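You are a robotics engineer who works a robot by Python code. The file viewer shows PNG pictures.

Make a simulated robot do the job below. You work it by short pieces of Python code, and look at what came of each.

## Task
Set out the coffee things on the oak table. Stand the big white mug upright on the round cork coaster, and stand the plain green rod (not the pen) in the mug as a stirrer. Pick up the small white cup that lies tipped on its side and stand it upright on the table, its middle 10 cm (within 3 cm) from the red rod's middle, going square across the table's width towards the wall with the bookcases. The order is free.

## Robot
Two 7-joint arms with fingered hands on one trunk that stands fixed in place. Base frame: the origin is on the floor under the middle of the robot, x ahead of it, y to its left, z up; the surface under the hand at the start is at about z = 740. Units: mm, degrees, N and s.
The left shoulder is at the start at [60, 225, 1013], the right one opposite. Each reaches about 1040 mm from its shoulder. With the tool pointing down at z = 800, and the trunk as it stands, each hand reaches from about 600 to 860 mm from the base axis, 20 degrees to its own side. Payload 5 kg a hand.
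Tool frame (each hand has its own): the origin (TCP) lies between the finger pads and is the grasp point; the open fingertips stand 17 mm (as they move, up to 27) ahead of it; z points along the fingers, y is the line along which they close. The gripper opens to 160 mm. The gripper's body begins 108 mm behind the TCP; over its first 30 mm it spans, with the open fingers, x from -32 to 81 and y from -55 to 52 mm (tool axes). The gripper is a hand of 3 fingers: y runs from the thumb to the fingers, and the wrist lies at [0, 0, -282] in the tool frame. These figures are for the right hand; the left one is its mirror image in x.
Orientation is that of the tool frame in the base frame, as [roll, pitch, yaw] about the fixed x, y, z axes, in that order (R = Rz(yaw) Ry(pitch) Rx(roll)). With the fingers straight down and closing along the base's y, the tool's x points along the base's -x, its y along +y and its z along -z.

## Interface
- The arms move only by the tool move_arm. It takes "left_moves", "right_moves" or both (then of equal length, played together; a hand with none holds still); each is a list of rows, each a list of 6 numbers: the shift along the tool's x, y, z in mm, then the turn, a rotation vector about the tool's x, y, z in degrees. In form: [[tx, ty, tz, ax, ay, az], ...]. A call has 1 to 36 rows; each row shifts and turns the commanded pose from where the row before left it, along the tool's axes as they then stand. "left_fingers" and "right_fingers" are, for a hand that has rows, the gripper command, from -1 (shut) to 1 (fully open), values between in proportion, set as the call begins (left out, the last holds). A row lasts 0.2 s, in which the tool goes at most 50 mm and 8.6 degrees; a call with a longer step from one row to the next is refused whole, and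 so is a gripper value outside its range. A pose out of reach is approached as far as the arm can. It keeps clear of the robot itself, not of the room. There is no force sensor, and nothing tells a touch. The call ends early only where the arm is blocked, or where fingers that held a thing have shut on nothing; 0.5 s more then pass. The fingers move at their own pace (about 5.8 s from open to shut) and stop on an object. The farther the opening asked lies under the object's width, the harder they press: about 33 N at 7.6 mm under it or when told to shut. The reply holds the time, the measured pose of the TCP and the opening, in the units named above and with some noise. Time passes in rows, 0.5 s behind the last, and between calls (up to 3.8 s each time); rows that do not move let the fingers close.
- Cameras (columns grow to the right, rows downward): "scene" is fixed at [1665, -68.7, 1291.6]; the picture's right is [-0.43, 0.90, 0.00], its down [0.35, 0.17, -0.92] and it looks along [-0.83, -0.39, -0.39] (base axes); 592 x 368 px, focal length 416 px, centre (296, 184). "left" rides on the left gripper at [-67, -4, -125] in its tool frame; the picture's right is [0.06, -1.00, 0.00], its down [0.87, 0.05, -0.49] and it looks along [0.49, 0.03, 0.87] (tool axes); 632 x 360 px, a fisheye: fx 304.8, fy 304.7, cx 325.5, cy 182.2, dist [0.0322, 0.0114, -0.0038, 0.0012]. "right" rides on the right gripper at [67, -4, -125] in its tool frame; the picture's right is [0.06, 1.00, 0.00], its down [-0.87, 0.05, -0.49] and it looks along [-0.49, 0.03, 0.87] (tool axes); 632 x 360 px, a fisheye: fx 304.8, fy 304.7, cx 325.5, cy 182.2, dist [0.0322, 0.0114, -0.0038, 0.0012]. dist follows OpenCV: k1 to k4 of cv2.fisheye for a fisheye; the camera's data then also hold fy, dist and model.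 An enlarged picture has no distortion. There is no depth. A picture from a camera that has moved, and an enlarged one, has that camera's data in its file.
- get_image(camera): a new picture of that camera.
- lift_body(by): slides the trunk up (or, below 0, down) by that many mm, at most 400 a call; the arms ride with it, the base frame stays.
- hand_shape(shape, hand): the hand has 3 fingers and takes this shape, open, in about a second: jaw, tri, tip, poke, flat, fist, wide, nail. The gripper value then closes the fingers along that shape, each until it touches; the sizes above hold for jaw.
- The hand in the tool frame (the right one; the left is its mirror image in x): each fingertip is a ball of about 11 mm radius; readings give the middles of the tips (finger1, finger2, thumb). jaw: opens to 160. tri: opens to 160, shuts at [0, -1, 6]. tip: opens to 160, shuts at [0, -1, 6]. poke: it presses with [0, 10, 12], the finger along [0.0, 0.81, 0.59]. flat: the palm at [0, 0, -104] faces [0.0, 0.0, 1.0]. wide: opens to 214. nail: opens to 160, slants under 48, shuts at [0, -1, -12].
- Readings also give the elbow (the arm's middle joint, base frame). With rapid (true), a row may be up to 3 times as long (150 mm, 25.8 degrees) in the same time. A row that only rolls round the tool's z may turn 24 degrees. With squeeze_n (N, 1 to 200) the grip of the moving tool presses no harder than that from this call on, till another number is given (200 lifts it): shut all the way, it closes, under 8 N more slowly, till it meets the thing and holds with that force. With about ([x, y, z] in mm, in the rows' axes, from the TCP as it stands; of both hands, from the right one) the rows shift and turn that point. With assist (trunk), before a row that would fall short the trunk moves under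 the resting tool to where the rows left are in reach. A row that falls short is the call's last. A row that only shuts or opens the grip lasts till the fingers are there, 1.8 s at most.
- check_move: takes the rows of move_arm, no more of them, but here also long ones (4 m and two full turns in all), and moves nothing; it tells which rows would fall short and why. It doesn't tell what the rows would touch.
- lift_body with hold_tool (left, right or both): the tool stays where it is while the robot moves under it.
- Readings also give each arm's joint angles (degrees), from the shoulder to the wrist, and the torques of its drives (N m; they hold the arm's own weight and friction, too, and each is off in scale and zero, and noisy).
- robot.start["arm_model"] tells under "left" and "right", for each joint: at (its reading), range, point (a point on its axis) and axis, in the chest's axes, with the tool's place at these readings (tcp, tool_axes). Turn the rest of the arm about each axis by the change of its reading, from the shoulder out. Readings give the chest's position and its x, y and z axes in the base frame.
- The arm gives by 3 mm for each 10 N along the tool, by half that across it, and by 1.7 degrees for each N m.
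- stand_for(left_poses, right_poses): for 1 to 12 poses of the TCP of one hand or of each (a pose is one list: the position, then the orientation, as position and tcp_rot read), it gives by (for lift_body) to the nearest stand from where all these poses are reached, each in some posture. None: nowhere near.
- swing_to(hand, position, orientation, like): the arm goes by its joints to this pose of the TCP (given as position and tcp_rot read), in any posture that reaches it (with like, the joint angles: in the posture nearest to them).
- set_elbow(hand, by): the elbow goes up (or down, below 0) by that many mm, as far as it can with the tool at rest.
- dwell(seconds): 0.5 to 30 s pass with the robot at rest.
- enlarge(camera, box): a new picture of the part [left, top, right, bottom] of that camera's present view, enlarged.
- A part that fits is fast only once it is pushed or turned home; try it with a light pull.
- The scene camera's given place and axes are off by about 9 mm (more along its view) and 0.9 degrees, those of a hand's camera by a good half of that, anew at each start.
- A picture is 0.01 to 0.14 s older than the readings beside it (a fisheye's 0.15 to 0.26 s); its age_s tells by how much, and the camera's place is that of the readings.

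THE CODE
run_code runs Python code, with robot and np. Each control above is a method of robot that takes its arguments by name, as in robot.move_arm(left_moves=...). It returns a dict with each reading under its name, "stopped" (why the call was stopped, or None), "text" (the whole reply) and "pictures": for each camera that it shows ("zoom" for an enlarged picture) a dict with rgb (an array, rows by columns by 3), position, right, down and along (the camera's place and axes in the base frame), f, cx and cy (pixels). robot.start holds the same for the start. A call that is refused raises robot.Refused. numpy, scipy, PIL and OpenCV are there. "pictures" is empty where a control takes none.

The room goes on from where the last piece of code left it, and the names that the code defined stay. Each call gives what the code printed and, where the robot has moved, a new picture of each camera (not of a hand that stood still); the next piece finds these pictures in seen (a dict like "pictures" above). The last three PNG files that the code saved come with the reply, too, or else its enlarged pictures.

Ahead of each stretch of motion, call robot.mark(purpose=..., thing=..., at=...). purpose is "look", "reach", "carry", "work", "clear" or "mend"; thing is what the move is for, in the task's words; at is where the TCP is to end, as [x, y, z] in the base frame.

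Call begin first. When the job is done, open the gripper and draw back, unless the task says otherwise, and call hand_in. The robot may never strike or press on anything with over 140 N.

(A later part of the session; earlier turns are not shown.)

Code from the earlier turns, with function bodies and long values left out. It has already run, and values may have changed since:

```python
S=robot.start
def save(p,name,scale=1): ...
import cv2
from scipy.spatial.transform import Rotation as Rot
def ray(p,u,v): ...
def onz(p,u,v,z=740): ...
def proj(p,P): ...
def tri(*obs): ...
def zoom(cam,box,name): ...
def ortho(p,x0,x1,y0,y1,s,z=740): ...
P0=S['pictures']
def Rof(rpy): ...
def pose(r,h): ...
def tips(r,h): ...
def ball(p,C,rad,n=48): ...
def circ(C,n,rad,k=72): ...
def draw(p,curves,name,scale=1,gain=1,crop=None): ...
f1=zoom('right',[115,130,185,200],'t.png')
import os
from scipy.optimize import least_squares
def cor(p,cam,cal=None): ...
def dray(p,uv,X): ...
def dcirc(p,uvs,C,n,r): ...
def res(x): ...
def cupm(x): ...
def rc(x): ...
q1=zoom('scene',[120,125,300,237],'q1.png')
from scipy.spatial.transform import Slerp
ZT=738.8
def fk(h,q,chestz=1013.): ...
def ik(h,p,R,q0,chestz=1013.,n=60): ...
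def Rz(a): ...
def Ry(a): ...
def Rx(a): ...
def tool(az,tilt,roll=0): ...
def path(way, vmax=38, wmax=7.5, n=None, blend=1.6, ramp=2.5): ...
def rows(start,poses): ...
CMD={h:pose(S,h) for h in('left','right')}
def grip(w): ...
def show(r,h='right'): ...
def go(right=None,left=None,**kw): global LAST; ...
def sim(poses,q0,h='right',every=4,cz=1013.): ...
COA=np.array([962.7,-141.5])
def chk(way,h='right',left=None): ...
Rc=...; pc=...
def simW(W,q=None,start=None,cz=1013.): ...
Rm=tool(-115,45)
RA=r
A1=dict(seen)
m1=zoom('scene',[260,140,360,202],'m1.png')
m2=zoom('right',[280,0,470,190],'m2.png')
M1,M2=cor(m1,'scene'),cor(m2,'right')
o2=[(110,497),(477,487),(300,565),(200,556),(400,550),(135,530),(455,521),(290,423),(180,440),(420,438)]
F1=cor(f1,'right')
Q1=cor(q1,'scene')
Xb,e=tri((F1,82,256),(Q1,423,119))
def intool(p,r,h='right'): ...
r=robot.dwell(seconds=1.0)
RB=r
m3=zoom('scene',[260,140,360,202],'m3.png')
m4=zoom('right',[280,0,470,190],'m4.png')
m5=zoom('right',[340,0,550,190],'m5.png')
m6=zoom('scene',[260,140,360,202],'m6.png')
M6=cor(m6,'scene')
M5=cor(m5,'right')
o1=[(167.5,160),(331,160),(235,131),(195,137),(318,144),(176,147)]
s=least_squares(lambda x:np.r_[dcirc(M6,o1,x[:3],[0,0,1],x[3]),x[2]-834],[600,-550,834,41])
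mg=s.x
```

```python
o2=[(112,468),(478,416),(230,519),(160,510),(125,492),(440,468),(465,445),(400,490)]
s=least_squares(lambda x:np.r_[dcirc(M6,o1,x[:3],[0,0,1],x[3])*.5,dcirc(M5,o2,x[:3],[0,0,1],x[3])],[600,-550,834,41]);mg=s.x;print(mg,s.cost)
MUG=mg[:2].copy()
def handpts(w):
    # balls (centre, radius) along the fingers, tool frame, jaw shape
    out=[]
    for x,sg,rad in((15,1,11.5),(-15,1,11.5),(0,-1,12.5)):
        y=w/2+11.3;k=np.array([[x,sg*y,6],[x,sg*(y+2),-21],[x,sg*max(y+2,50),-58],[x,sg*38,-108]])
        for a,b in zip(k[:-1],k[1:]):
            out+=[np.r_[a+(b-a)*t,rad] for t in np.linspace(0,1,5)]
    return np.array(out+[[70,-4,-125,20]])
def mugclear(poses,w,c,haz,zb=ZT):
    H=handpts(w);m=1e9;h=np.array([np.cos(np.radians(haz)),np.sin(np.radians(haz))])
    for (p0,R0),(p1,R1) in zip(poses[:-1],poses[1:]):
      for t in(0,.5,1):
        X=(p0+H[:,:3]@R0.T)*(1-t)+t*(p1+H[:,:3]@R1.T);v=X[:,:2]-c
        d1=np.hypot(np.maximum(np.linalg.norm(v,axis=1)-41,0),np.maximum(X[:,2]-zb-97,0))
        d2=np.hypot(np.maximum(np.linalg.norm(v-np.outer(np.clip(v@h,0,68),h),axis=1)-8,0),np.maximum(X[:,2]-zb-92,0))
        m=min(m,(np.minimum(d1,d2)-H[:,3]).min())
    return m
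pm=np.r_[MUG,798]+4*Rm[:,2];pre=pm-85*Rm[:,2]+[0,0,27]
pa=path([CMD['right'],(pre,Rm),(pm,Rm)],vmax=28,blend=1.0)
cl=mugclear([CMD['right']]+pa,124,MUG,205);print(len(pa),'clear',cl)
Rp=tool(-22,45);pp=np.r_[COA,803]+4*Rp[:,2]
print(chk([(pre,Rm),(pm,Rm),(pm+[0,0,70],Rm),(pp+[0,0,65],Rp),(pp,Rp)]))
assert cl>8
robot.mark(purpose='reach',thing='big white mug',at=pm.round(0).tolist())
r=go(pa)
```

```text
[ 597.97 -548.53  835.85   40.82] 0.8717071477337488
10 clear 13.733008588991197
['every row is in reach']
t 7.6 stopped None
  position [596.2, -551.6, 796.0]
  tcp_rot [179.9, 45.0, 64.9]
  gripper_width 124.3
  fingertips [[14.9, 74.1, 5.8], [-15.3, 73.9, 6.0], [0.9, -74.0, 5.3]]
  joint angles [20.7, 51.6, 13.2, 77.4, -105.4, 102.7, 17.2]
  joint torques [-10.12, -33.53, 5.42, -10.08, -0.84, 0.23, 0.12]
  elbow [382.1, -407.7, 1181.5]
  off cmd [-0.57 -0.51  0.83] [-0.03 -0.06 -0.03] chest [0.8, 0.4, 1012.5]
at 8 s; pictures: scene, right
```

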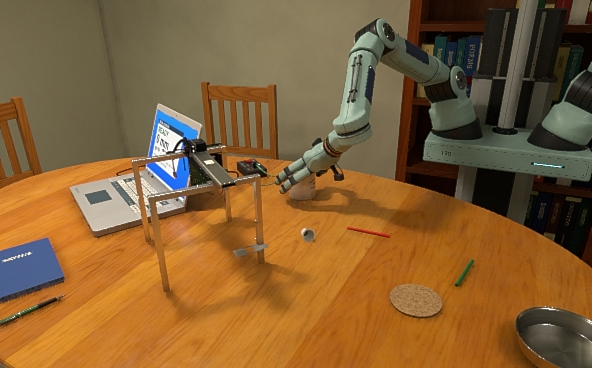

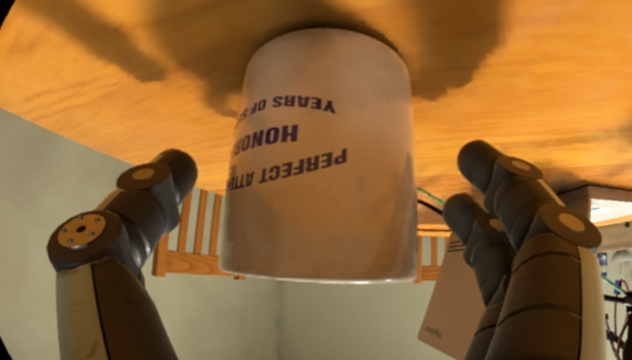

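```python
G0=dict(seen)
r=go([CMD['right']],right_fingers=grip(60),squeeze_n=25);RG=r
p=cor(robot.get_image(camera='right')['pictures']['right'],'right')
draw(p,[circ(mg[:3],[0,0,1],mg[3]),circ([*mg[:2],ZT+4],[0,0,1],mg[3])]+[ball(p,t,10.5) for t in tips(r,'right')],'a.png',2);
```

```text
t 9.5 stopped None
  position [596.3, -552.0, 795.6]
  tcp_rot [-180.0, 45.0, 64.9]
  gripper_width 72.0
  fingertips [[14.9, 46.0, 6.4], [-15.2, 41.9, 6.2], [0.8, -50.4, 5.2]]
  joint angles [20.7, 51.7, 13.2, 77.2, -105.3, 102.7, 17.1]
  joint torques [-10.68, -34.49, 5.8, -9.43, -0.9, 0.15, 0.12]
  elbow [382.1, -407.7, 1181.5]
  off cmd [-0.47 -0.91  0.43] [ 0.  -0.  -0.1] chest [0.8, 0.3, 1012.5]
at 10 s; pictures: scene, right, a.png
```

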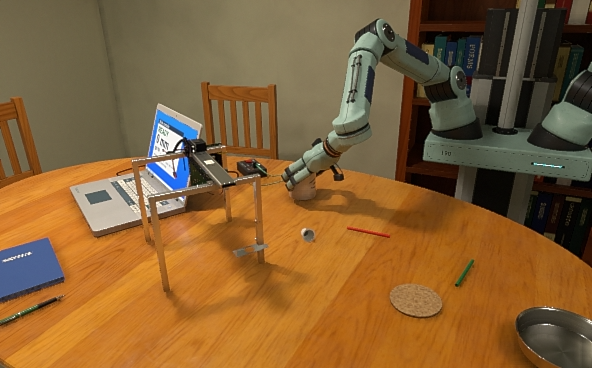

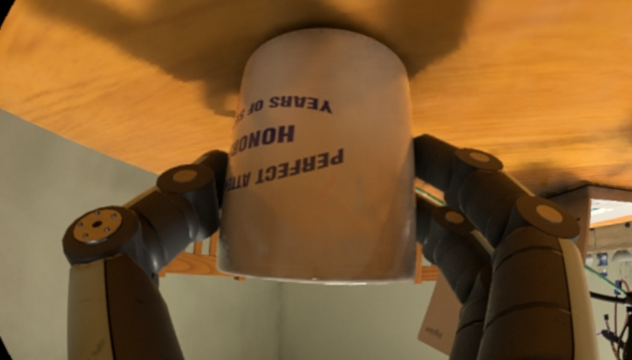

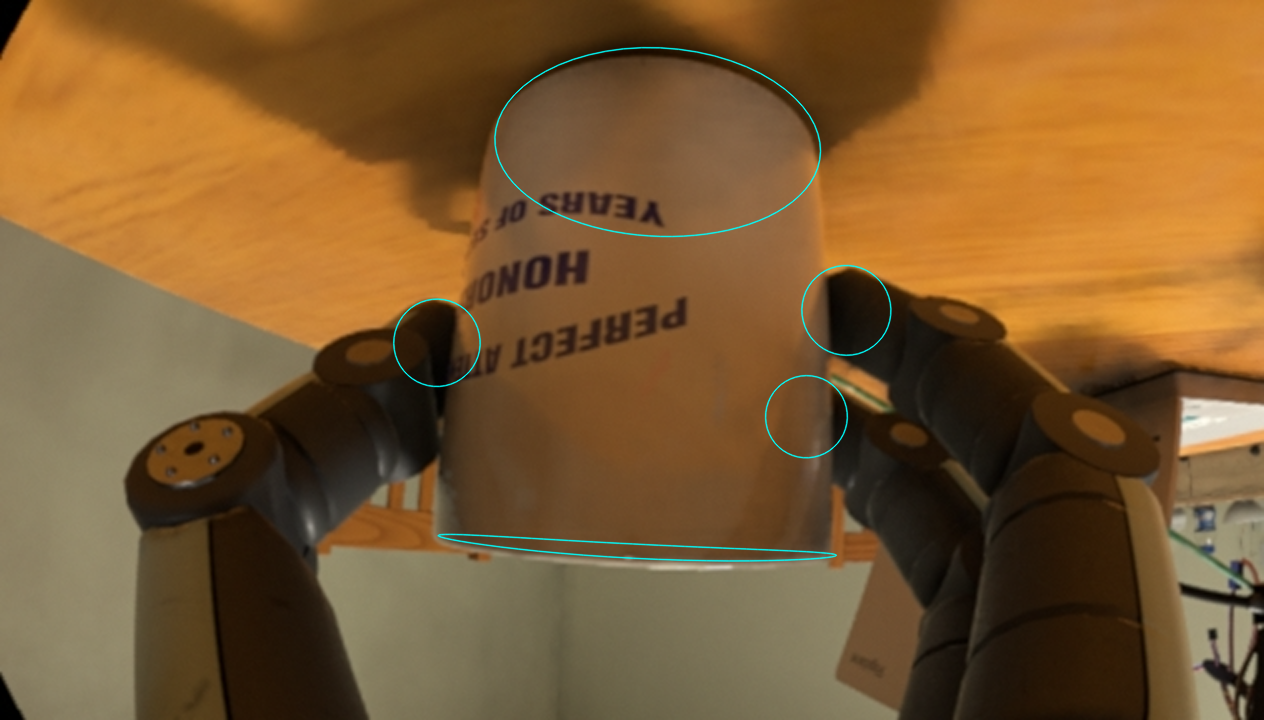

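```python
pp=np.r_[COA,798+5.2]+4*Rp[:,2]
mid=lambda a,b,t:(a[0]*(1-t)+b[0]*t,Slerp([0,1],Rot.from_matrix([a[1],b[1]]))(t).as_matrix())
pa=path([CMD['right'],(pm+[0,0,65],Rm,22),(pp+[0,0,62],Rp),(pp+[0,0,25],Rp,22)],wmax=7,blend=2)
print(len(pa),chk(pa))
robot.mark(purpose='carry',thing='big white mug',at=pp.round(0).tolist())
r=go(pa);RH=r
k1=zoom('scene',[340,215,500,325],'k1.png')
k2=zoom('right',[215,0,435,220],'k2.png')
```

```text
22 ['every row is in reach']
t 14.4 stopped None
  position [966.6, -147.1, 825.5]
  tcp_rot [-179.7, 45.3, 158.1]
  gripper_width 71.9
  fingertips [[14.9, 46.0, 6.4], [-15.2, 41.9, 6.2], [0.8, -50.4, 5.2]]
  joint angles [-3.4, 77.1, 27.8, 39.1, -108.2, 61.7, -37.3]
  joint torques [-14.16, -43.37, 6.37, -11.87, -1.43, -0.8, 0.06]
  elbow [454.5, -205.1, 1080.1]
  off cmd [ 1.28 -4.54  0.13] [-0.31 -0.2  -0.11] chest [0.2, -0.1, 1010.5]
at 14 s; pictures: scene, right, k1.png, k2.png
```

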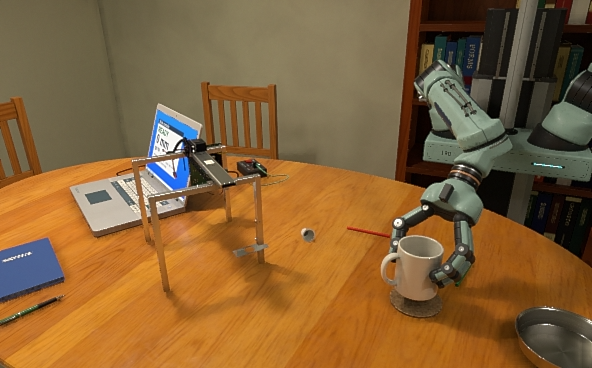

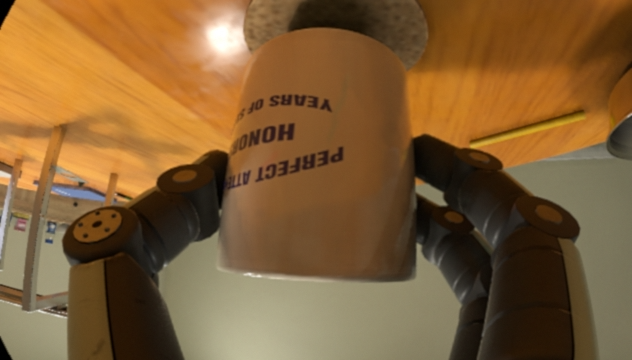

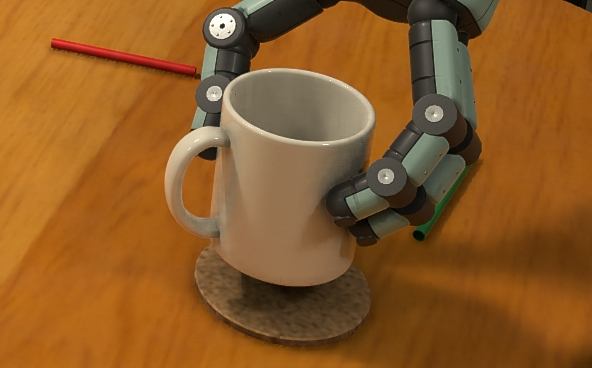

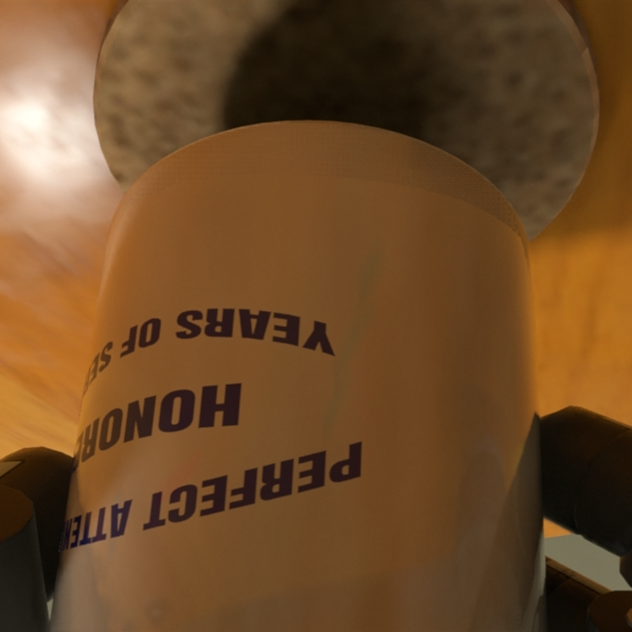

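```python
K1,K2=cor(k1,'scene'),cor(k2,'right')
s=least_squares(lambda x:np.r_[dcirc(K1,[(222,98),(375,118),(282,68),(315,146),(240,77),(340,80),(360,137),(250,130)],x[:3],[0,0,1],x[3]),x[2]-864.5],[960,-145,864,41]);print('mug rim, scene',s.x,s.cost)
oc=[(95,100),(101,45),(126,2),(104,155),(122,186),(597,115),(588,55),(560,5),(580,185),(540,233)]
s=least_squares(lambda x:np.r_[dcirc(K2,oc,x[:3],[0,0,1],x[3]),3*(x[3]-50)],[960,-145,744,50]);print('coaster, hand',s.x,s.cost)
s=least_squares(lambda x:np.r_[dcirc(K2,oc,x[:3],[0,0,1],x[3]),3*(x[2]-744)],[960,-145,744,50]);print('coaster, hand',s.x,s.cost)
def vcyl(p,uvs,rad,c0):
    def f(c):
        o=[]
        for uv in uvs:
            a,d=ray(p,*uv);n=np.array([-d[1],d[0]]);n/=np.linalg.norm(n);o.append(abs(n@(c-a[:2]))-rad)
        return o
    return least_squares(f,c0).x
print('mug, hand',vcyl(K2,[(98,290),(82,400),(55,590),(534,300),(539,400),(546,590)],40.8,np.array([960.,-145])))
print(intool(k2,RH))
```

```text
mug rim, scene [ 962.43 -144.19  864.5    40.73] 0.37305051502239733
coaster, hand [ 962.31 -142.64  746.34   50.  ] 0.4712169414755695
coaster, hand [ 964.81 -143.56  744.     51.02] 0.49068408807672853
mug, hand [ 960.51 -145.61]
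(array([  67.67,   -3.16, -125.09]), array([-0.49,  0.03,  0.87]), array([0.06, 1.  , 0.  ]))
at 14 s; pictures: none, as the robot has not moved
```

```python
pp=pp+[1.5,1.0,-0.3]
r=go(path([CMD['right'],(pp,Rp)],vmax=10,ramp=2));RP=r
k3=zoom('scene',[340,215,500,325],'k3.png')
```

```text
t 15.7 stopped None
  position [967.3, -143.3, 802.2]
  tcp_rot [-179.7, 45.4, 157.8]
  gripper_width 71.9
  fingertips [[14.9, 46.0, 6.4], [-15.2, 41.9, 6.2], [0.8, -50.4, 5.2]]
  joint angles [-3.3, 79.3, 27.0, 37.8, -108.4, 60.1, -35.8]
  joint torques [-13.47, -38.63, 5.52, -10.8, -0.94, -0.46, 0.02]
  elbow [459.8, -200.4, 1067.1]
  off cmd [ 0.48 -1.74  2.13] [-0.35 -0.29 -0.41] chest [-0.0, 0.0, 1010.6]
at 16 s; pictures: scene, right, k3.png
```

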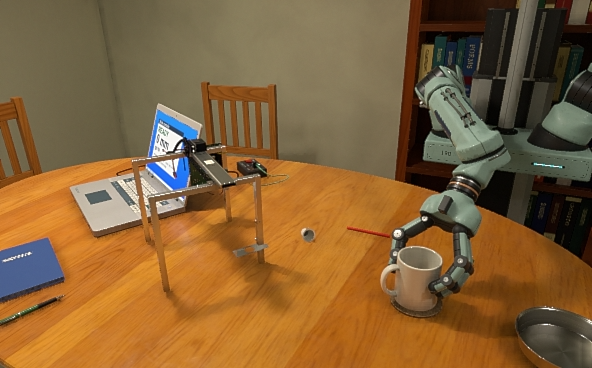

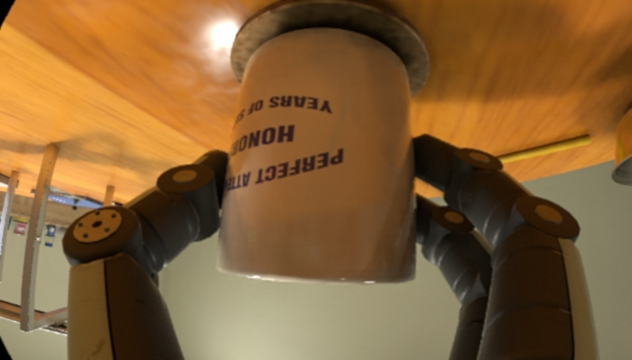

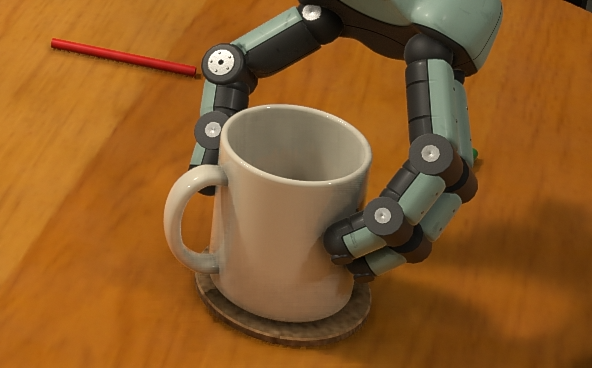

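```python
pb=pp-100*Rp[:,2]
robot.mark(purpose='clear',thing='big white mug',at=pb.round(0).tolist())
r=go([CMD['right']]+path([CMD['right'],(pb,Rp)],vmax=32,ramp=2),right_fingers=grip(118));RQ=r
k4=zoom('scene',[360,230,500,325],'k4.png')
```

```text
t 18.9 stopped None
  position [902.3, -116.7, 870.4]
  tcp_rot [-179.8, 45.1, 158.2]
  gripper_width 116.4
  fingertips [[15.0, 69.0, 7.0], [-13.9, 68.5, 7.0], [0.2, -71.3, 4.6]]
  joint angles [-3.3, 64.3, 27.3, 62.9, -113.2, 66.5, -24.1]
  joint torques [-12.75, -36.08, 8.59, -11.24, -1.03, -0.25, 0.06]
  elbow [432.1, -235.0, 1162.2]
  off cmd [ 1.04 -1.63 -0.38] [-0.17 -0.04  0.06] chest [-0.8, 0.3, 1013.4]
at 19 s; pictures: scene, right, k4.png
```

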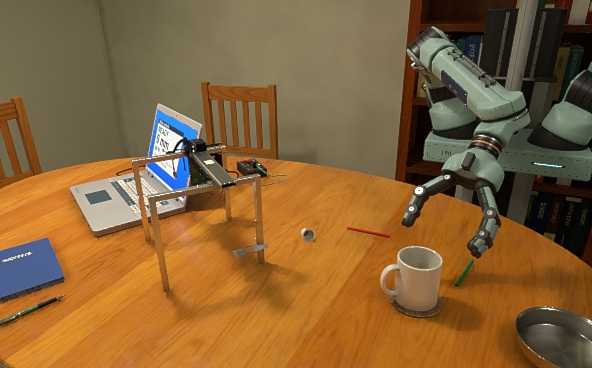

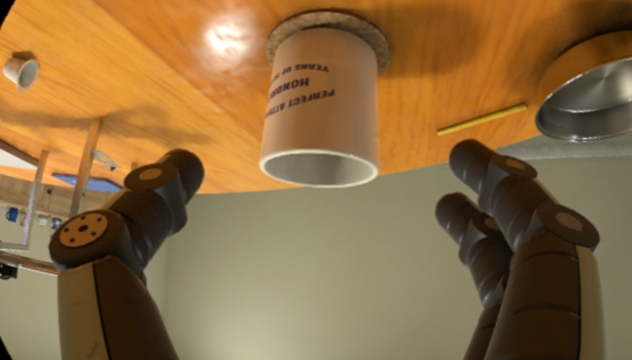

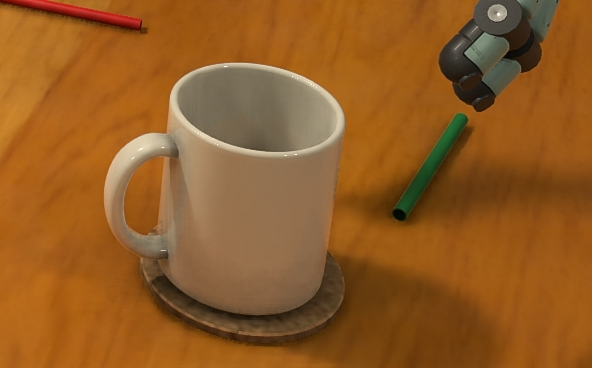

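```python
K4=cor(k4,'scene')
gN,gF=onz(K4,461,120,ZT+4),onz(K4,399,214,ZT+4);print(gN,gF,np.linalg.norm(gF-gN))
gu=(gF-gN)/np.linalg.norm(gF-gN);gaz=np.degrees(np.arctan2(gu[1],gu[0]));print(gaz)
for d in(22,26,30):
  for tl in(0,1,2):
    Rr=tool(gaz,tl);pr=np.r_[(gN+gu*d)[:2],ZT+1]
    print(d,tl,round(np.linalg.norm(pr-282*Rr[:,2]-[60,-225,1013]),1),chk([(pr+[0,0,35],Rr),(pr,Rr)]))
k5=zoom('right',[240,0,430,190],'k5.png');k6=zoom('right',[0,45,55,100],'k6.png')
Rr=tool(gaz,1.5);pr=np.r_[(gN+gu*24)[:2],ZT+1]
for az in(-40,-20,0,20,50):
    Rs=tool(az,80,180);ps=np.r_[COA,875]
    print(az,np.degrees(Rot.from_matrix(Rs@Rr.T).magnitude()))
    W=[(pr,Rr),(pr+[-5,0,60],Rr),(ps+[0,0,85],Rs),(ps,Rs),(ps-90*Rs[:,2],Rs),(pc+[-30,40,100],Rc),(pc,Rc)]
    print(chk(W));simW(W)
```

```text
[774.35 -47.7  742.8 ] [881.92 -72.04 742.8 ] 110.29173970657122
-12.750325138314558
22 0 755.8 ['every row is in reach']
22 1 751.4 ['every row is in reach']
22 2 747.0 ['every row is in reach']
26 0 759.4 ['every row is in reach']
26 1 755.0 ['every row is in reach']
26 2 750.5 ['every row is in reach']
30 0 763.0 ['right hand would fall short: row 1, 2 (row 1: the arm is stretched; short by 8.0 mm and 2.0 degrees; no clear posture reaches the last pose from here; it does with the tool turned by [8.0, -13.0, 0.0] degrees about the base axes; with assist the robot looks for a place from which the rows are in reach)']
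30 1 758.6 ['every row is in reach']
30 2 754.1 ['every row is in reach']
-40 159.44048407039466
['right hand would fall short: row 3, 4, 5, 6 (row 3: the arm is stretched; short by 245.0 mm and 156.0 degrees; another posture of the arm reaches the last pose; with assist the robot looks for a place from which the rows are in reach)']
   [798. -53. 740.] [ -5.  83.  34.  29. -85.  96. -81.] elbow [ 459. -176. 1051.] wrist [ 790.  -51. 1021.] 0.0 0.0
   [793. -53. 800.] [ -7.  78.  34.  31. -85. 101. -82.] elbow [ 454. -180. 1087.] wrist [ 785.  -51. 1081.] 0.0 0.0
   [ 963. -142.  960.] [ -30.   83.  -37.   39.  -90.   62. -172.] elbow [ 419.  -60. 1095.] wrist [ 750.   37. 1009.] 0.1 7.1
   [ 963. -142.  875.] [ -28.   91.  -38.   35.  -90.   62. -172.] elbow [ 426.  -57. 1037.] wrist [750.  37. 924.] 0.0 1.7
   [895. -85. 891.] [ -41.   85.  -40.   56.  -92.   64. -163.] elbow [ 381.    2. 1105.] wrist [682.  94. 940.] 0.0 0.0
   [ 796. -394.  862.] [ -14.   58.  -53.   58. -134.  -68. -159.] elbow [ 411. -238. 1212.] wrist [ 732. -371. 1135.] 0.0 0.0
   [ 826. -434.  762.] [  -3.   69.  -50.   45. -132.  -66. -161.] elbow [ 445. -276. 1123.] wrist [ 762. -411. 1035.] 0.0 0.0
-20 174.5094625605441
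['right hand would fall short: row 3, 4, 5, 6 (row 3: the arm is stretched; short by 244.0 mm and 170.0 degrees; another posture of the arm reaches the last pose; with assist the robot looks for a place from which the rows are in reach)']
   [798. -53. 740.] [ -5.  83.  34.  29. -85.  96. -81.] elbow [ 459. -176. 1051.] wrist [ 790.  -51. 1021.] 0.0 0.0
   [793. -53. 800.] [ -7.  78.  34.  31. -85. 101. -82.] elbow [ 454. -180. 1087.] wrist [ 785.  -51. 1081.] 0.0 0.0
   [ 963. -142.  960.] [-129.  -55. -147.  125. -149.  164. -172.] elbow [ 295. -536. 1118.] wrist [ 433. -336.  858.] 841.3 114.2
   [ 963. -142.  875.] [-129.  -65. -147.  122. -164.  164. -172.] elbow [ 314. -536. 1049.] wrist [ 433. -308.  803.] 803.6 103.0
   [ 879. -111.  891.] [-129.  -64. -143.  130. -164.  164. -172.] elbow [ 314. -535. 1056.] wrist [ 404. -271.  836.] 737.8 96.8
   [ 796. -394.  862.] [-129.  -48. -130.   82.  -93.   65. -172.] elbow [ 281. -523. 1173.] wrist [ 620. -485. 1075.] 173.0 157.8
   [ 826. -434.  762.] [-129.  -58. -136.   72.  -93.   61. -172.] elbow [ 305. -533. 1101.] wrist [ 636. -541.  972.] 204.3 163.6
0 170.3493145360412
['every row is in reach']
   [798. -53. 740.] [ -5.  83.  34.  29. -85.  96. -81.] elbow [ 459. -176. 1051.] wrist [ 790.  -51. 1021.] 0.0 0.0
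   [793. -53. 800.] [ -7.  78.  34.  31. -85. 101. -82.] elbow [ 454. -180. 1087.] wrist [ 785.  -51. 1081.] 0.0 0.0
   [ 963. -142.  960.] [ -6.  56.   1.  80.  29. -44.  68.] elbow [ 413. -253. 1207.] wrist [ 685. -141. 1009.] 0.0 0.0
   [ 963. -142.  875.] [ -3.  64.   3.  78.  24. -50.  73.] elbow [ 438. -254. 1152.] wrist [ 685. -141.  924.] 0.0 0.0
   [ 874. -142.  891.] [ -2.  54.   5. 100.  29. -65.  79.] elbow [ 409. -279. 1208.] wrist [ 597. -141.  940.] 0.0 0.0
   [ 796. -394.  862.] [  3.  50. -10.  58. -35.  66.   6.] elbow [ 390. -329. 1221.] wrist [ 732. -371. 1135.] 0.0 0.0
   [ 826. -434.  762.] [ 10.  62.  -8.  46. -33.  64.   3.] elbow [ 426. -345. 1132.] wrist [ 762. -411. 1035.] 0.0 0.0
20 155.33589398984086
['every row is in reach']
   [798. -53. 740.] [ -5.  83.  34.  29. -85.  96. -81.] elbow [ 459. -176. 1051.] wrist [ 790.  -51. 1021.] 0.0 0.0
   [793. -53. 800.] [ -7.  78.  34.  31. -85. 101. -82.] elbow [ 454. -180. 1087.] wrist [ 785.  -51. 1081.] 0.0 0.0
   [ 963. -142.  960.] [ 20.  59.  34.  76. -13. -23.  62.] elbow [ 408. -382. 1145.] wrist [ 702. -236. 1009.] 0.0 0.0
   [ 963. -142.  875.] [ 23.  68.  36.  75. -19. -27.  63.] elbow [ 422. -389. 1082.] wrist [ 702. -236.  924.] 0.0 0.0
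   [ 879. -172.  891.] [ 31.  58.  36.  96. -14. -38.  63.] elbow [ 378. -444. 1131.] wrist [ 619. -267.  940.] 0.0 0.0
   [ 796. -394.  862.] [ 13.  50.  11.  58. -56.  71.  14.] elbow [ 384. -368. 1207.] wrist [ 732. -371. 1135.] 0.0 0.0
   [ 826. -434.  762.] [ 17.  62.  11.  46. -55.  67.   9.] elbow [ 419. -376. 1120.] wrist [ 762. -411. 1035.] 0.0 0.0
50 133.54059903418016
['right hand would fall short: row 3, 4, 5 (row 3: the arm is stretched; short by 236.0 mm and 125.0 degrees; another posture of the arm reaches the last pose; with assist the robot looks for a place from which the rows are in reach)']
   [798. -53. 740.] [ -5.  83.  34.  29. -85.  96. -81.] elbow [ 459. -176. 1051.] wrist [ 790.  -51. 1021.] 0.0 0.0
   [793. -53. 800.] [ -7.  78.  34.  31. -85. 101. -82.] elbow [ 454. -180. 1087.] wrist [ 785.  -51. 1081.] 0.0 0.0
   [ 963. -142.  960.] [ -3.  99.  46.   2. -55. 158. -51.] elbow [ 450. -147.  944.] wrist [ 803. -133.  907.] 408.2 76.8
   [ 963. -142.  875.] [ -2. 105.  50.   2. -51. 153. -54.] elbow [ 441. -143.  909.] wrist [ 789. -127.  837.] 414.7 76.4
   [ 906. -209.  891.] [  10.  112.   45.    2.  -72.  164. -123.] elbow [ 422. -201.  836.] wrist [ 749. -237.  702.] 429.3 77.8
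   [ 796. -394.  862.] [ 21.  87. -33.   2. -82. 164. -94.] elbow [ 430. -371.  945.] wrist [ 765. -488.  943.] 278.1 58.2
   [ 826. -434.  762.] [ 25.  98. -30.   2. -72. 164. -76.] elbow [ 408. -368.  867.] wrist [ 734. -488.  795.] 335.0 61.1
at 19 s; pictures: scene, k5.png, k6.png
```

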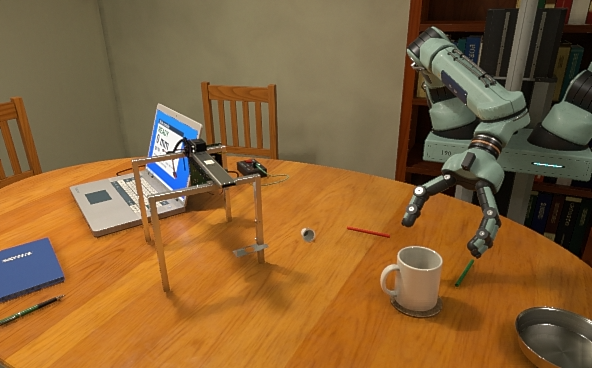

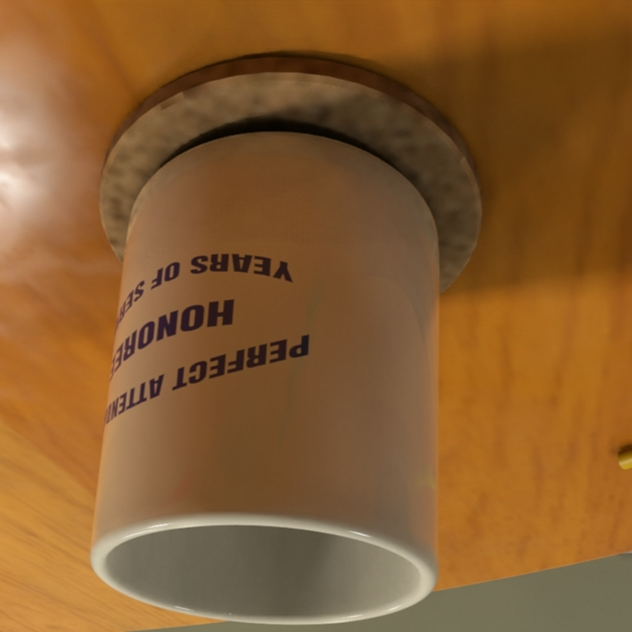

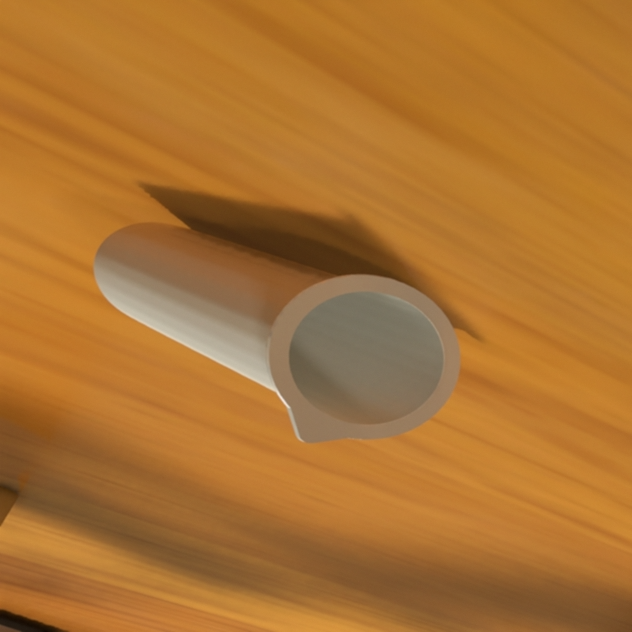

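```python
Rr=tool(gaz,1.5);pr=np.r_[(gN+gu*24)[:2],ZT+1]
pa=path([CMD['right'],(pr+[20,-5,85],mid(CMD['right'],(pr,Rr),.85)[1]),(pr+[0,0,35],Rr)],n=22)
print(chk(pa),mugclear([CMD['right']]+pa,120,COA,298,ZT+6))
robot.mark(purpose='reach',thing='plain green rod',at=pr.round(0).tolist())
r=robot.hand_shape(shape='nail',hand='right');show(r);print(r['text'][:200])
r=go(pa,right_fingers=grip(20));RR=r
n1=zoom('scene',[415,205,545,295],'n1.png');n2=zoom('right',[215,70,435,290],'n2.png')
```

```text
['every row is in reach'] 45.79320116651606
t 19.8 stopped None
  position [902.4, -116.5, 870.0]
  tcp_rot [-179.7, 44.9, 158.1]
  gripper_width 158.7
  fingertips [[15.1, 89.8, 5.8], [-14.3, 89.8, 5.7], [0.2, -90.7, 4.4]]
  joint angles [-3.3, 64.4, 27.3, 62.7, -113.1, 66.5, -24.3]
  joint torques [-12.46, -36.96, 8.37, -10.75, -1.09, -0.33, 0.08]
  elbow [436.2, -235.1, 1157.8]
  off cmd [ 1.14 -1.43 -0.78] [-0.16  0.17 -0.11] chest [-0.8, 0.3, 1013.4]
t: 19.8
left_position: [469.6, 280.1, 1077.0]
left_tcp_rot: [180.0, 0.0, 180.0]
left_gripper_width: 159.6
left_shape: jaw
left_fingertips: [[-14.8, 91.3, 6.0], [15.0, 91.1, 5.8], [0.0, -91.4, 4.8]]
le
t 24.8 stopped None
  position [799.5, -54.7, 773.1]
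  tcp_rot [-179.9, 1.9, 167.2]
  gripper_width 19.3
  fingertips [[15.0, 19.3, -11.6], [-14.9, 20.4, -12.2], [0.3, -21.8, -12.2]]
  joint angles [-6.5, 80.4, 33.2, 28.0, -84.3, 99.4, -82.4]
  joint torques [-13.6, -38.33, 4.62, -8.62, -0.12, 0.06, 0.06]
  elbow [456.6, -174.8, 1069.3]
  off cmd [ 1.74 -1.7  -1.7 ] [-0.19 -0.37 -0.05] chest [-0.8, 0.3, 1012.9]
at 25 s; pictures: scene, right, n1.png, n2.png
```

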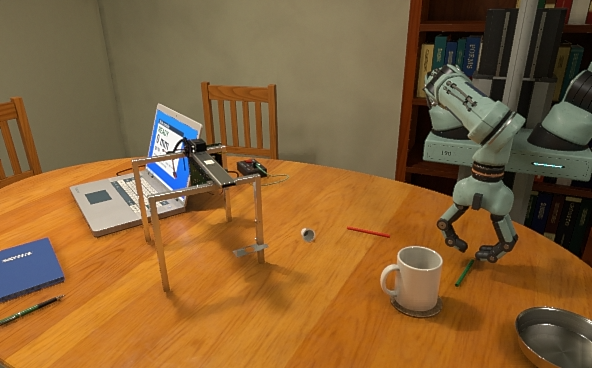

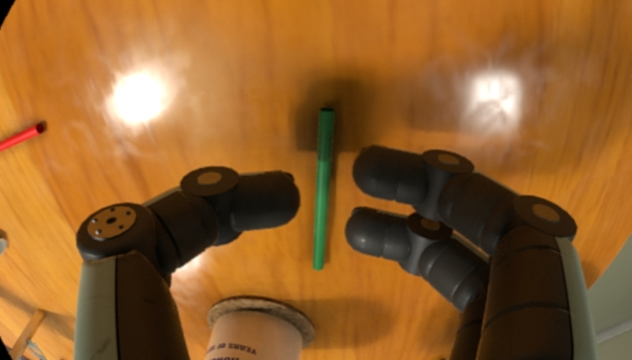

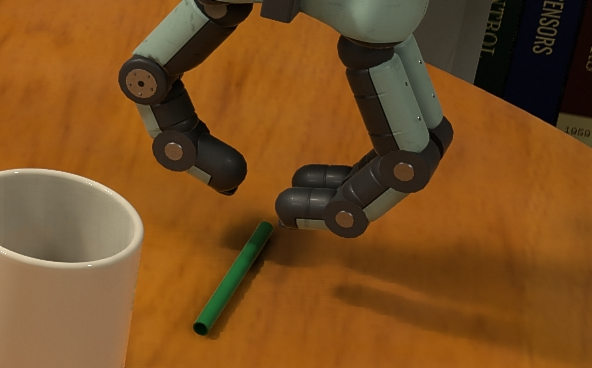

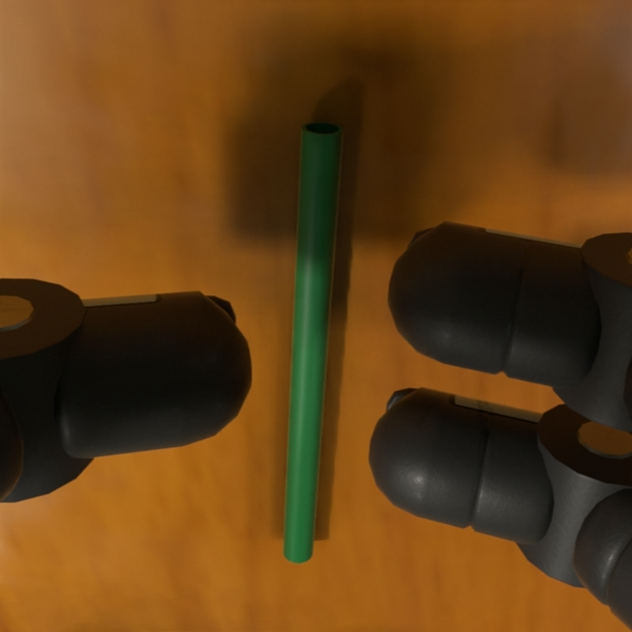

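```python
N1,N2=cor(n1,'scene'),cor(n2,'right')
a,ea=tri((N2,321.5,128.5),(N1,266,228));b,eb=tri((N2,298,553),(N1,201,328));print(a,ea,b,eb)
a2,b2=onz(N2,321.5,128.5,ZT+4),onz(N2,298,553,ZT+4);print(a2,b2,np.linalg.norm(a2-b2))
p,R=pose(RR,'right');print('in tool',R.T@(a2-p),R.T@(b2-p),intool(n2,RR)[0])
print('dia',np.linalg.norm(onz(N2,300,150,ZT+4)-onz(N2,341,152,ZT+4)))
n3=zoom('scene',[452,235,502,266],'n3.png');N3=cor(n3,'scene')
draw(N3,[ball(N3,t,10.5) for t in tips(RR,'right')],'n3.png',2,1.6)
draw(N2,[ball(N2,t,10.5) for t in tips(RR,'right')],'a.png',1,1.6);
```

```text
[773.91 -48.83 743.2 ] [1.2, 1.2] [884.32 -72.86 744.83] [1.2, 1.2]
[773.99 -50.07 742.8 ] [886.55 -74.48 742.8 ] 115.17783939197722
in tool [26.9  -1.08 29.43] [-88.21   0.05  33.24] [  67.52   -4.81 -126.  ]
dia 7.928898835487419
at 25 s; pictures: n3.png, a.png
```

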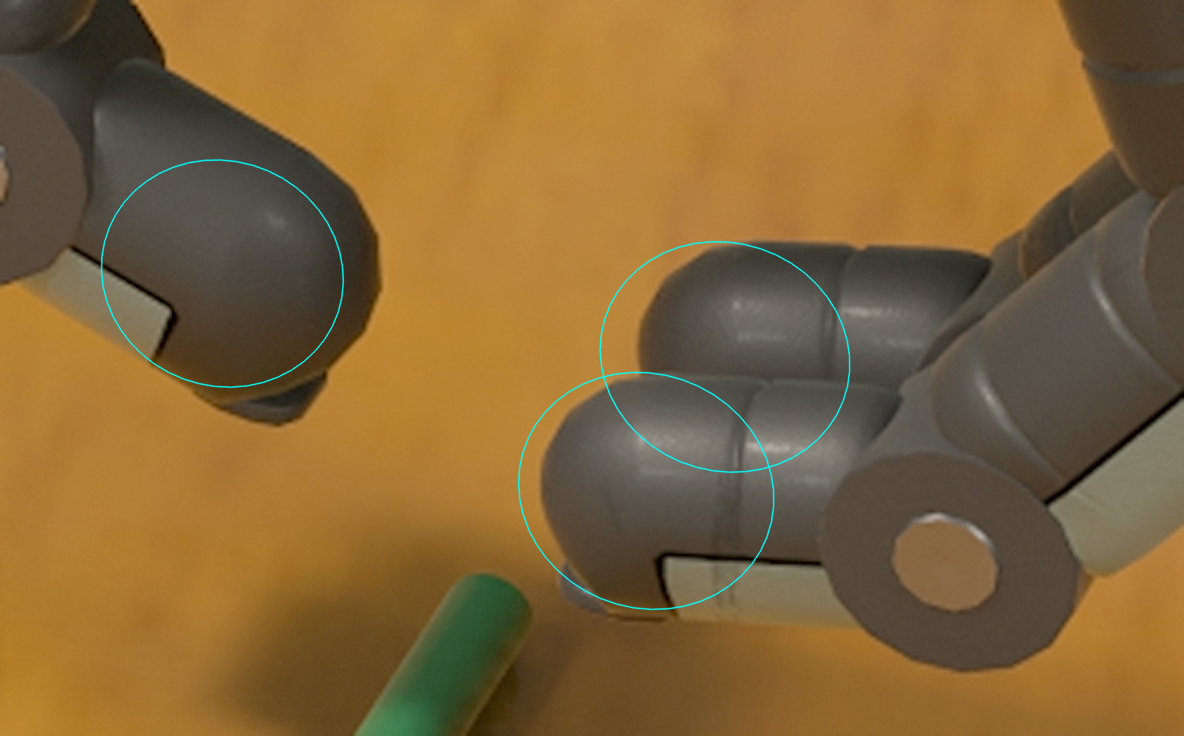

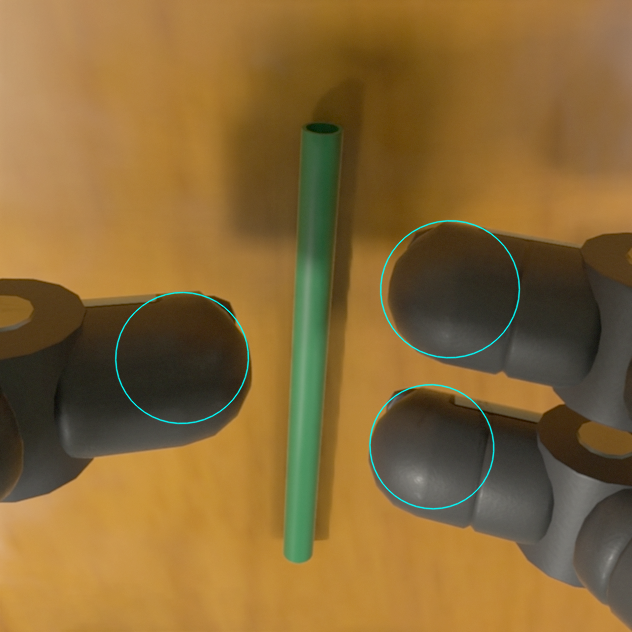

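```python
Rr=tool(gaz-0.3,0.7);pr=np.r_[(gN+gu*22)[:2],740.5]
pa=path([CMD['right'],(pr,Rr)],vmax=10,ramp=2);print(chk(pa))
r=go(pa);RS=r
n4=zoom('scene',[440,245,510,289],'n4.png');n5=zoom('right',[215,70,435,290],'n5.png')
```

```text
['every row is in reach']
t 26.5 stopped None
  position [796.9, -53.8, 738.5]
  tcp_rot [179.9, 0.8, 166.9]
  gripper_width 19.3
  fingertips [[15.0, 19.3, -11.6], [-14.9, 20.4, -12.2], [0.3, -21.8, -12.2]]
  joint angles [-6.0, 83.5, 32.7, 26.1, -83.2, 98.0, -82.7]
  joint torques [-13.86, -38.13, 4.52, -9.09, -0.16, 0.06, 0.06]
  elbow [459.1, -168.5, 1048.3]
  off cmd [ 1.09 -1.24 -2.  ] [ 0.07 -0.12 -0.05] chest [-0.9, 0.1, 1012.9]
at 27 s; pictures: scene, right, n4.png, n5.png
```

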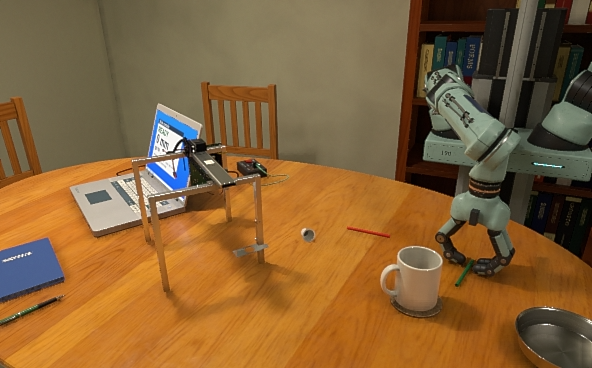

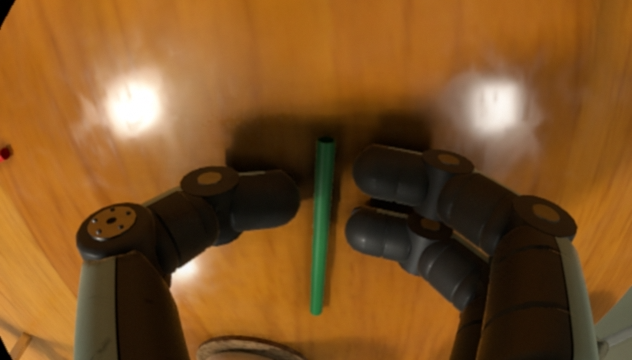

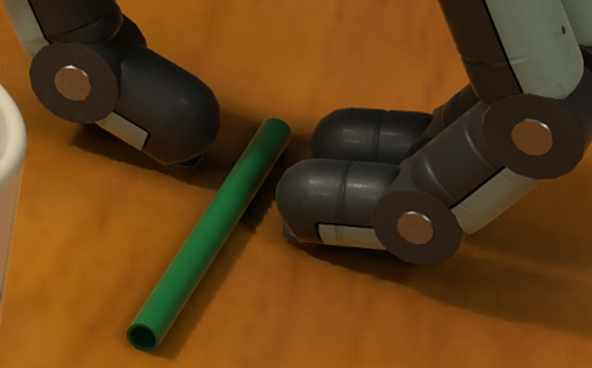

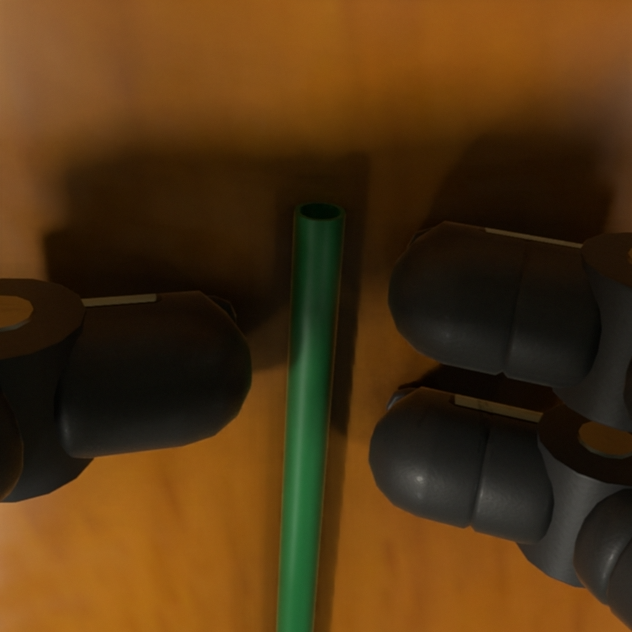

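```python
n6=zoom('right',[215,115,435,335],'n6.png');N6=cor(n6,'right');N4=cor(n4,'scene');N5=cor(n5,'right')
def green_ends(z):
    im=z['rgb'].astype(float);m=(im[...,1]>im[...,0]*1.15+2)&(im[...,1]>im[...,2]*1.15)
    n,lab,st,_=cv2.connectedComponentsWithStats(m.astype(np.uint8));k=1+np.argmax(st[1:,4]);vv,uu=np.nonzero(lab==k)
    return (uu[vv<=vv.min()+6].mean()+.5,vv.min()),(uu[vv>=vv.max()-6].mean()+.5,vv.max()+1)
e2,e6=green_ends(n2),green_ends(n6);print(e2,e6)
p,R=pose(RS,'right');print(intool(n6,RS)[0])
for z in(739,741,743,745):
    A=[onz(N2,*e,z) for e in e2];B_=[onz(N6,*e,z) for e in e6];print(z,np.linalg.norm(A[0]-A[1]),np.linalg.norm(B_[0]-B_[1]),A,B_)
print(tri((N5,320,211),(N4,276,131)),tri((N6,e6[1][0],e6[1][1]-11),(N4,143,337)))
print('tips tri',tri((N5,432,450),(N4,310,193)),tri((N5,458,294),(N4,345,140)),tri((N5,176,367),(N4,182,121)));print(tips(RS,'right'))
n7=zoom('scene',[452,252,498,281],'n7.png');draw(n7,[],'n7.png',2,1.9);
```

```text
((np.float64(322.2826086956522), np.int64(123)), (np.float64(298.1456692913386), np.int64(563))) ((np.float64(318.4173913043478), np.int64(72)), (np.float64(292.65441176470586), np.int64(547)))
[  66.52   -6.02 -125.45]
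739 123.09608037002673 125.08394328052232 [array([774.15, -49.95, 739.  ]), array([894.47, -75.95, 739.  ])] [array([773.79, -51.05, 739.  ]), array([896.03, -77.57, 739.  ])]
741 121.49483379008693 122.99951526911705 [array([773.52, -49.85, 741.  ]), array([892.28, -75.5 , 741.  ])] [array([773.  , -50.91, 741.  ]), array([893.2 , -76.99, 741.  ])]
743 119.89358721014712 120.9150872577118 [array([772.9 , -49.74, 743.  ]), array([890.09, -75.06, 743.  ])] [array([772.2 , -50.77, 743.  ]), array([890.37, -76.41, 743.  ])]
745 118.2923406302073 118.83065924630655 [array([772.27, -49.63, 745.  ]), array([887.89, -74.61, 745.  ])] [array([771.41, -50.63, 745.  ]), array([887.54, -75.83, 745.  ])]
(array([773.44, -49.25, 743.19]), [1.5, 1.5]) (array([884.01, -73.5 , 744.55]), [1.7, 1.7])
tips tri (array([815.39, -38.37, 752.33]), [0.0, 0.0]) (array([786.14, -31.56, 752.43]), [0.2, 0.2]) (array([792.19, -74.03, 752.29]), [2.8, 2.8])
[[786.5  -31.59 749.92]
 [815.86 -37.29 750.94]
 [791.5  -74.95 750.66]]
at 27 s; pictures: n6.png, n7.png
```

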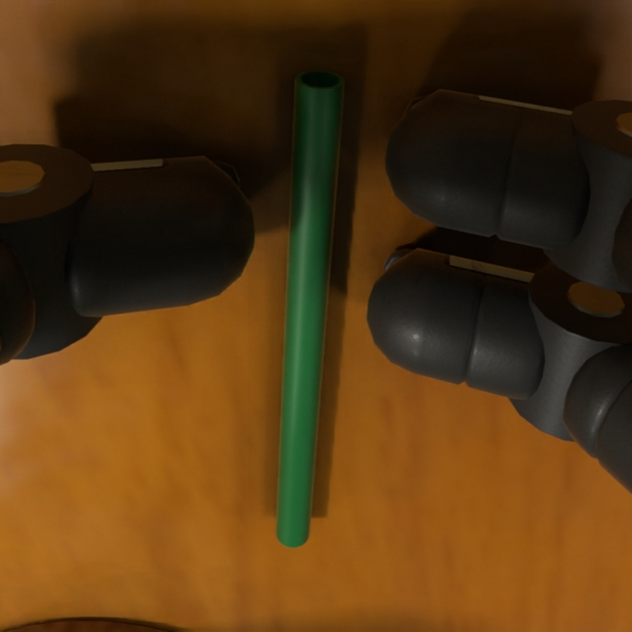

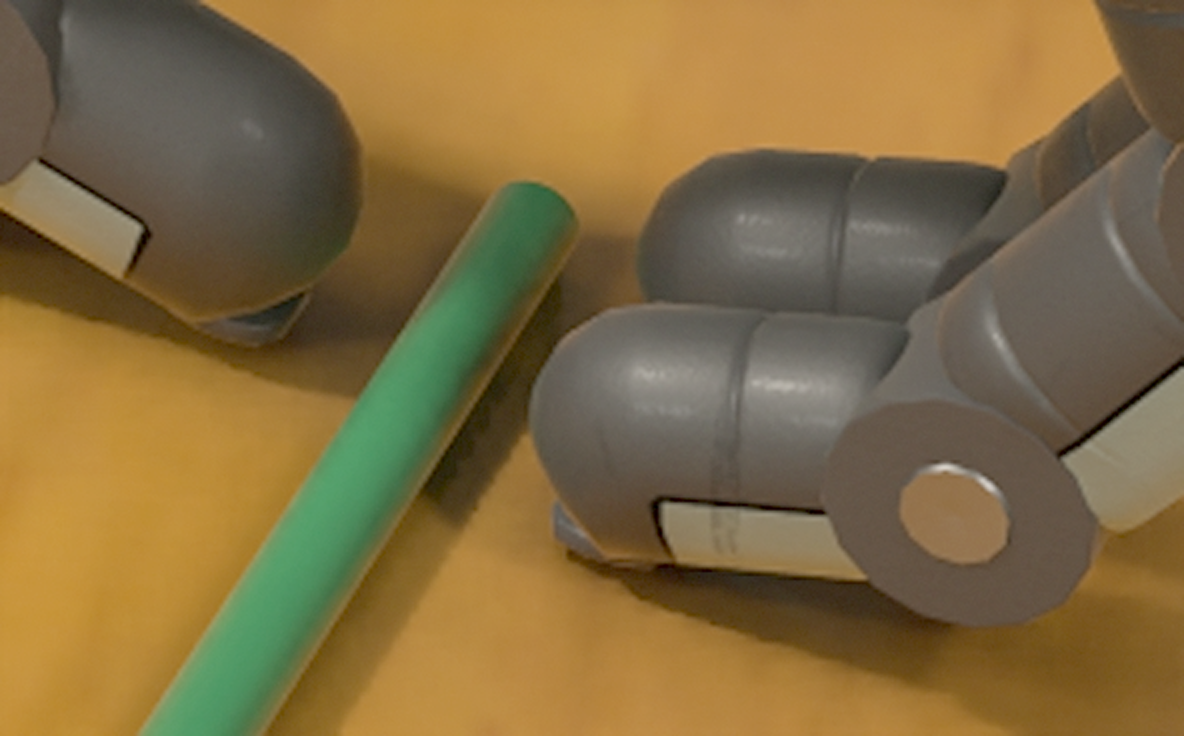

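```python
pr=pr-[0,0,1.5]
r=go([(pr,Rr)]*8,right_fingers=-1,squeeze_n=5);RT=r
n8=zoom('scene',[440,245,510,289],'n8.png');draw(n8,[],'n8.png',2,1.6);n9=zoom('right',[215,115,435,335],'n9.png');draw(n9,[],'n9.png',1,1.6);
```

```text
t 28.2 stopped None
  position [797.6, -53.1, 739.0]
  tcp_rot [179.9, 0.8, 166.9]
  gripper_width 2.0
  fingertips [[15.3, 10.3, -12.0], [-15.0, 9.8, -12.5], [0.0, -13.3, -14.5]]
  joint angles [-6.1, 83.7, 32.7, 26.0, -83.2, 97.9, -82.7]
  joint torques [-12.99, -38.54, 4.54, -8.54, -0.12, 0.04, 0.07]
  elbow [456.4, -170.5, 1046.6]
  off cmd [ 1.79 -0.54  0.  ] [ 0.07 -0.12 -0.05] chest [-0.8, 0.3, 1012.9]
at 28 s; pictures: scene, right, n8.png, n9.png
```

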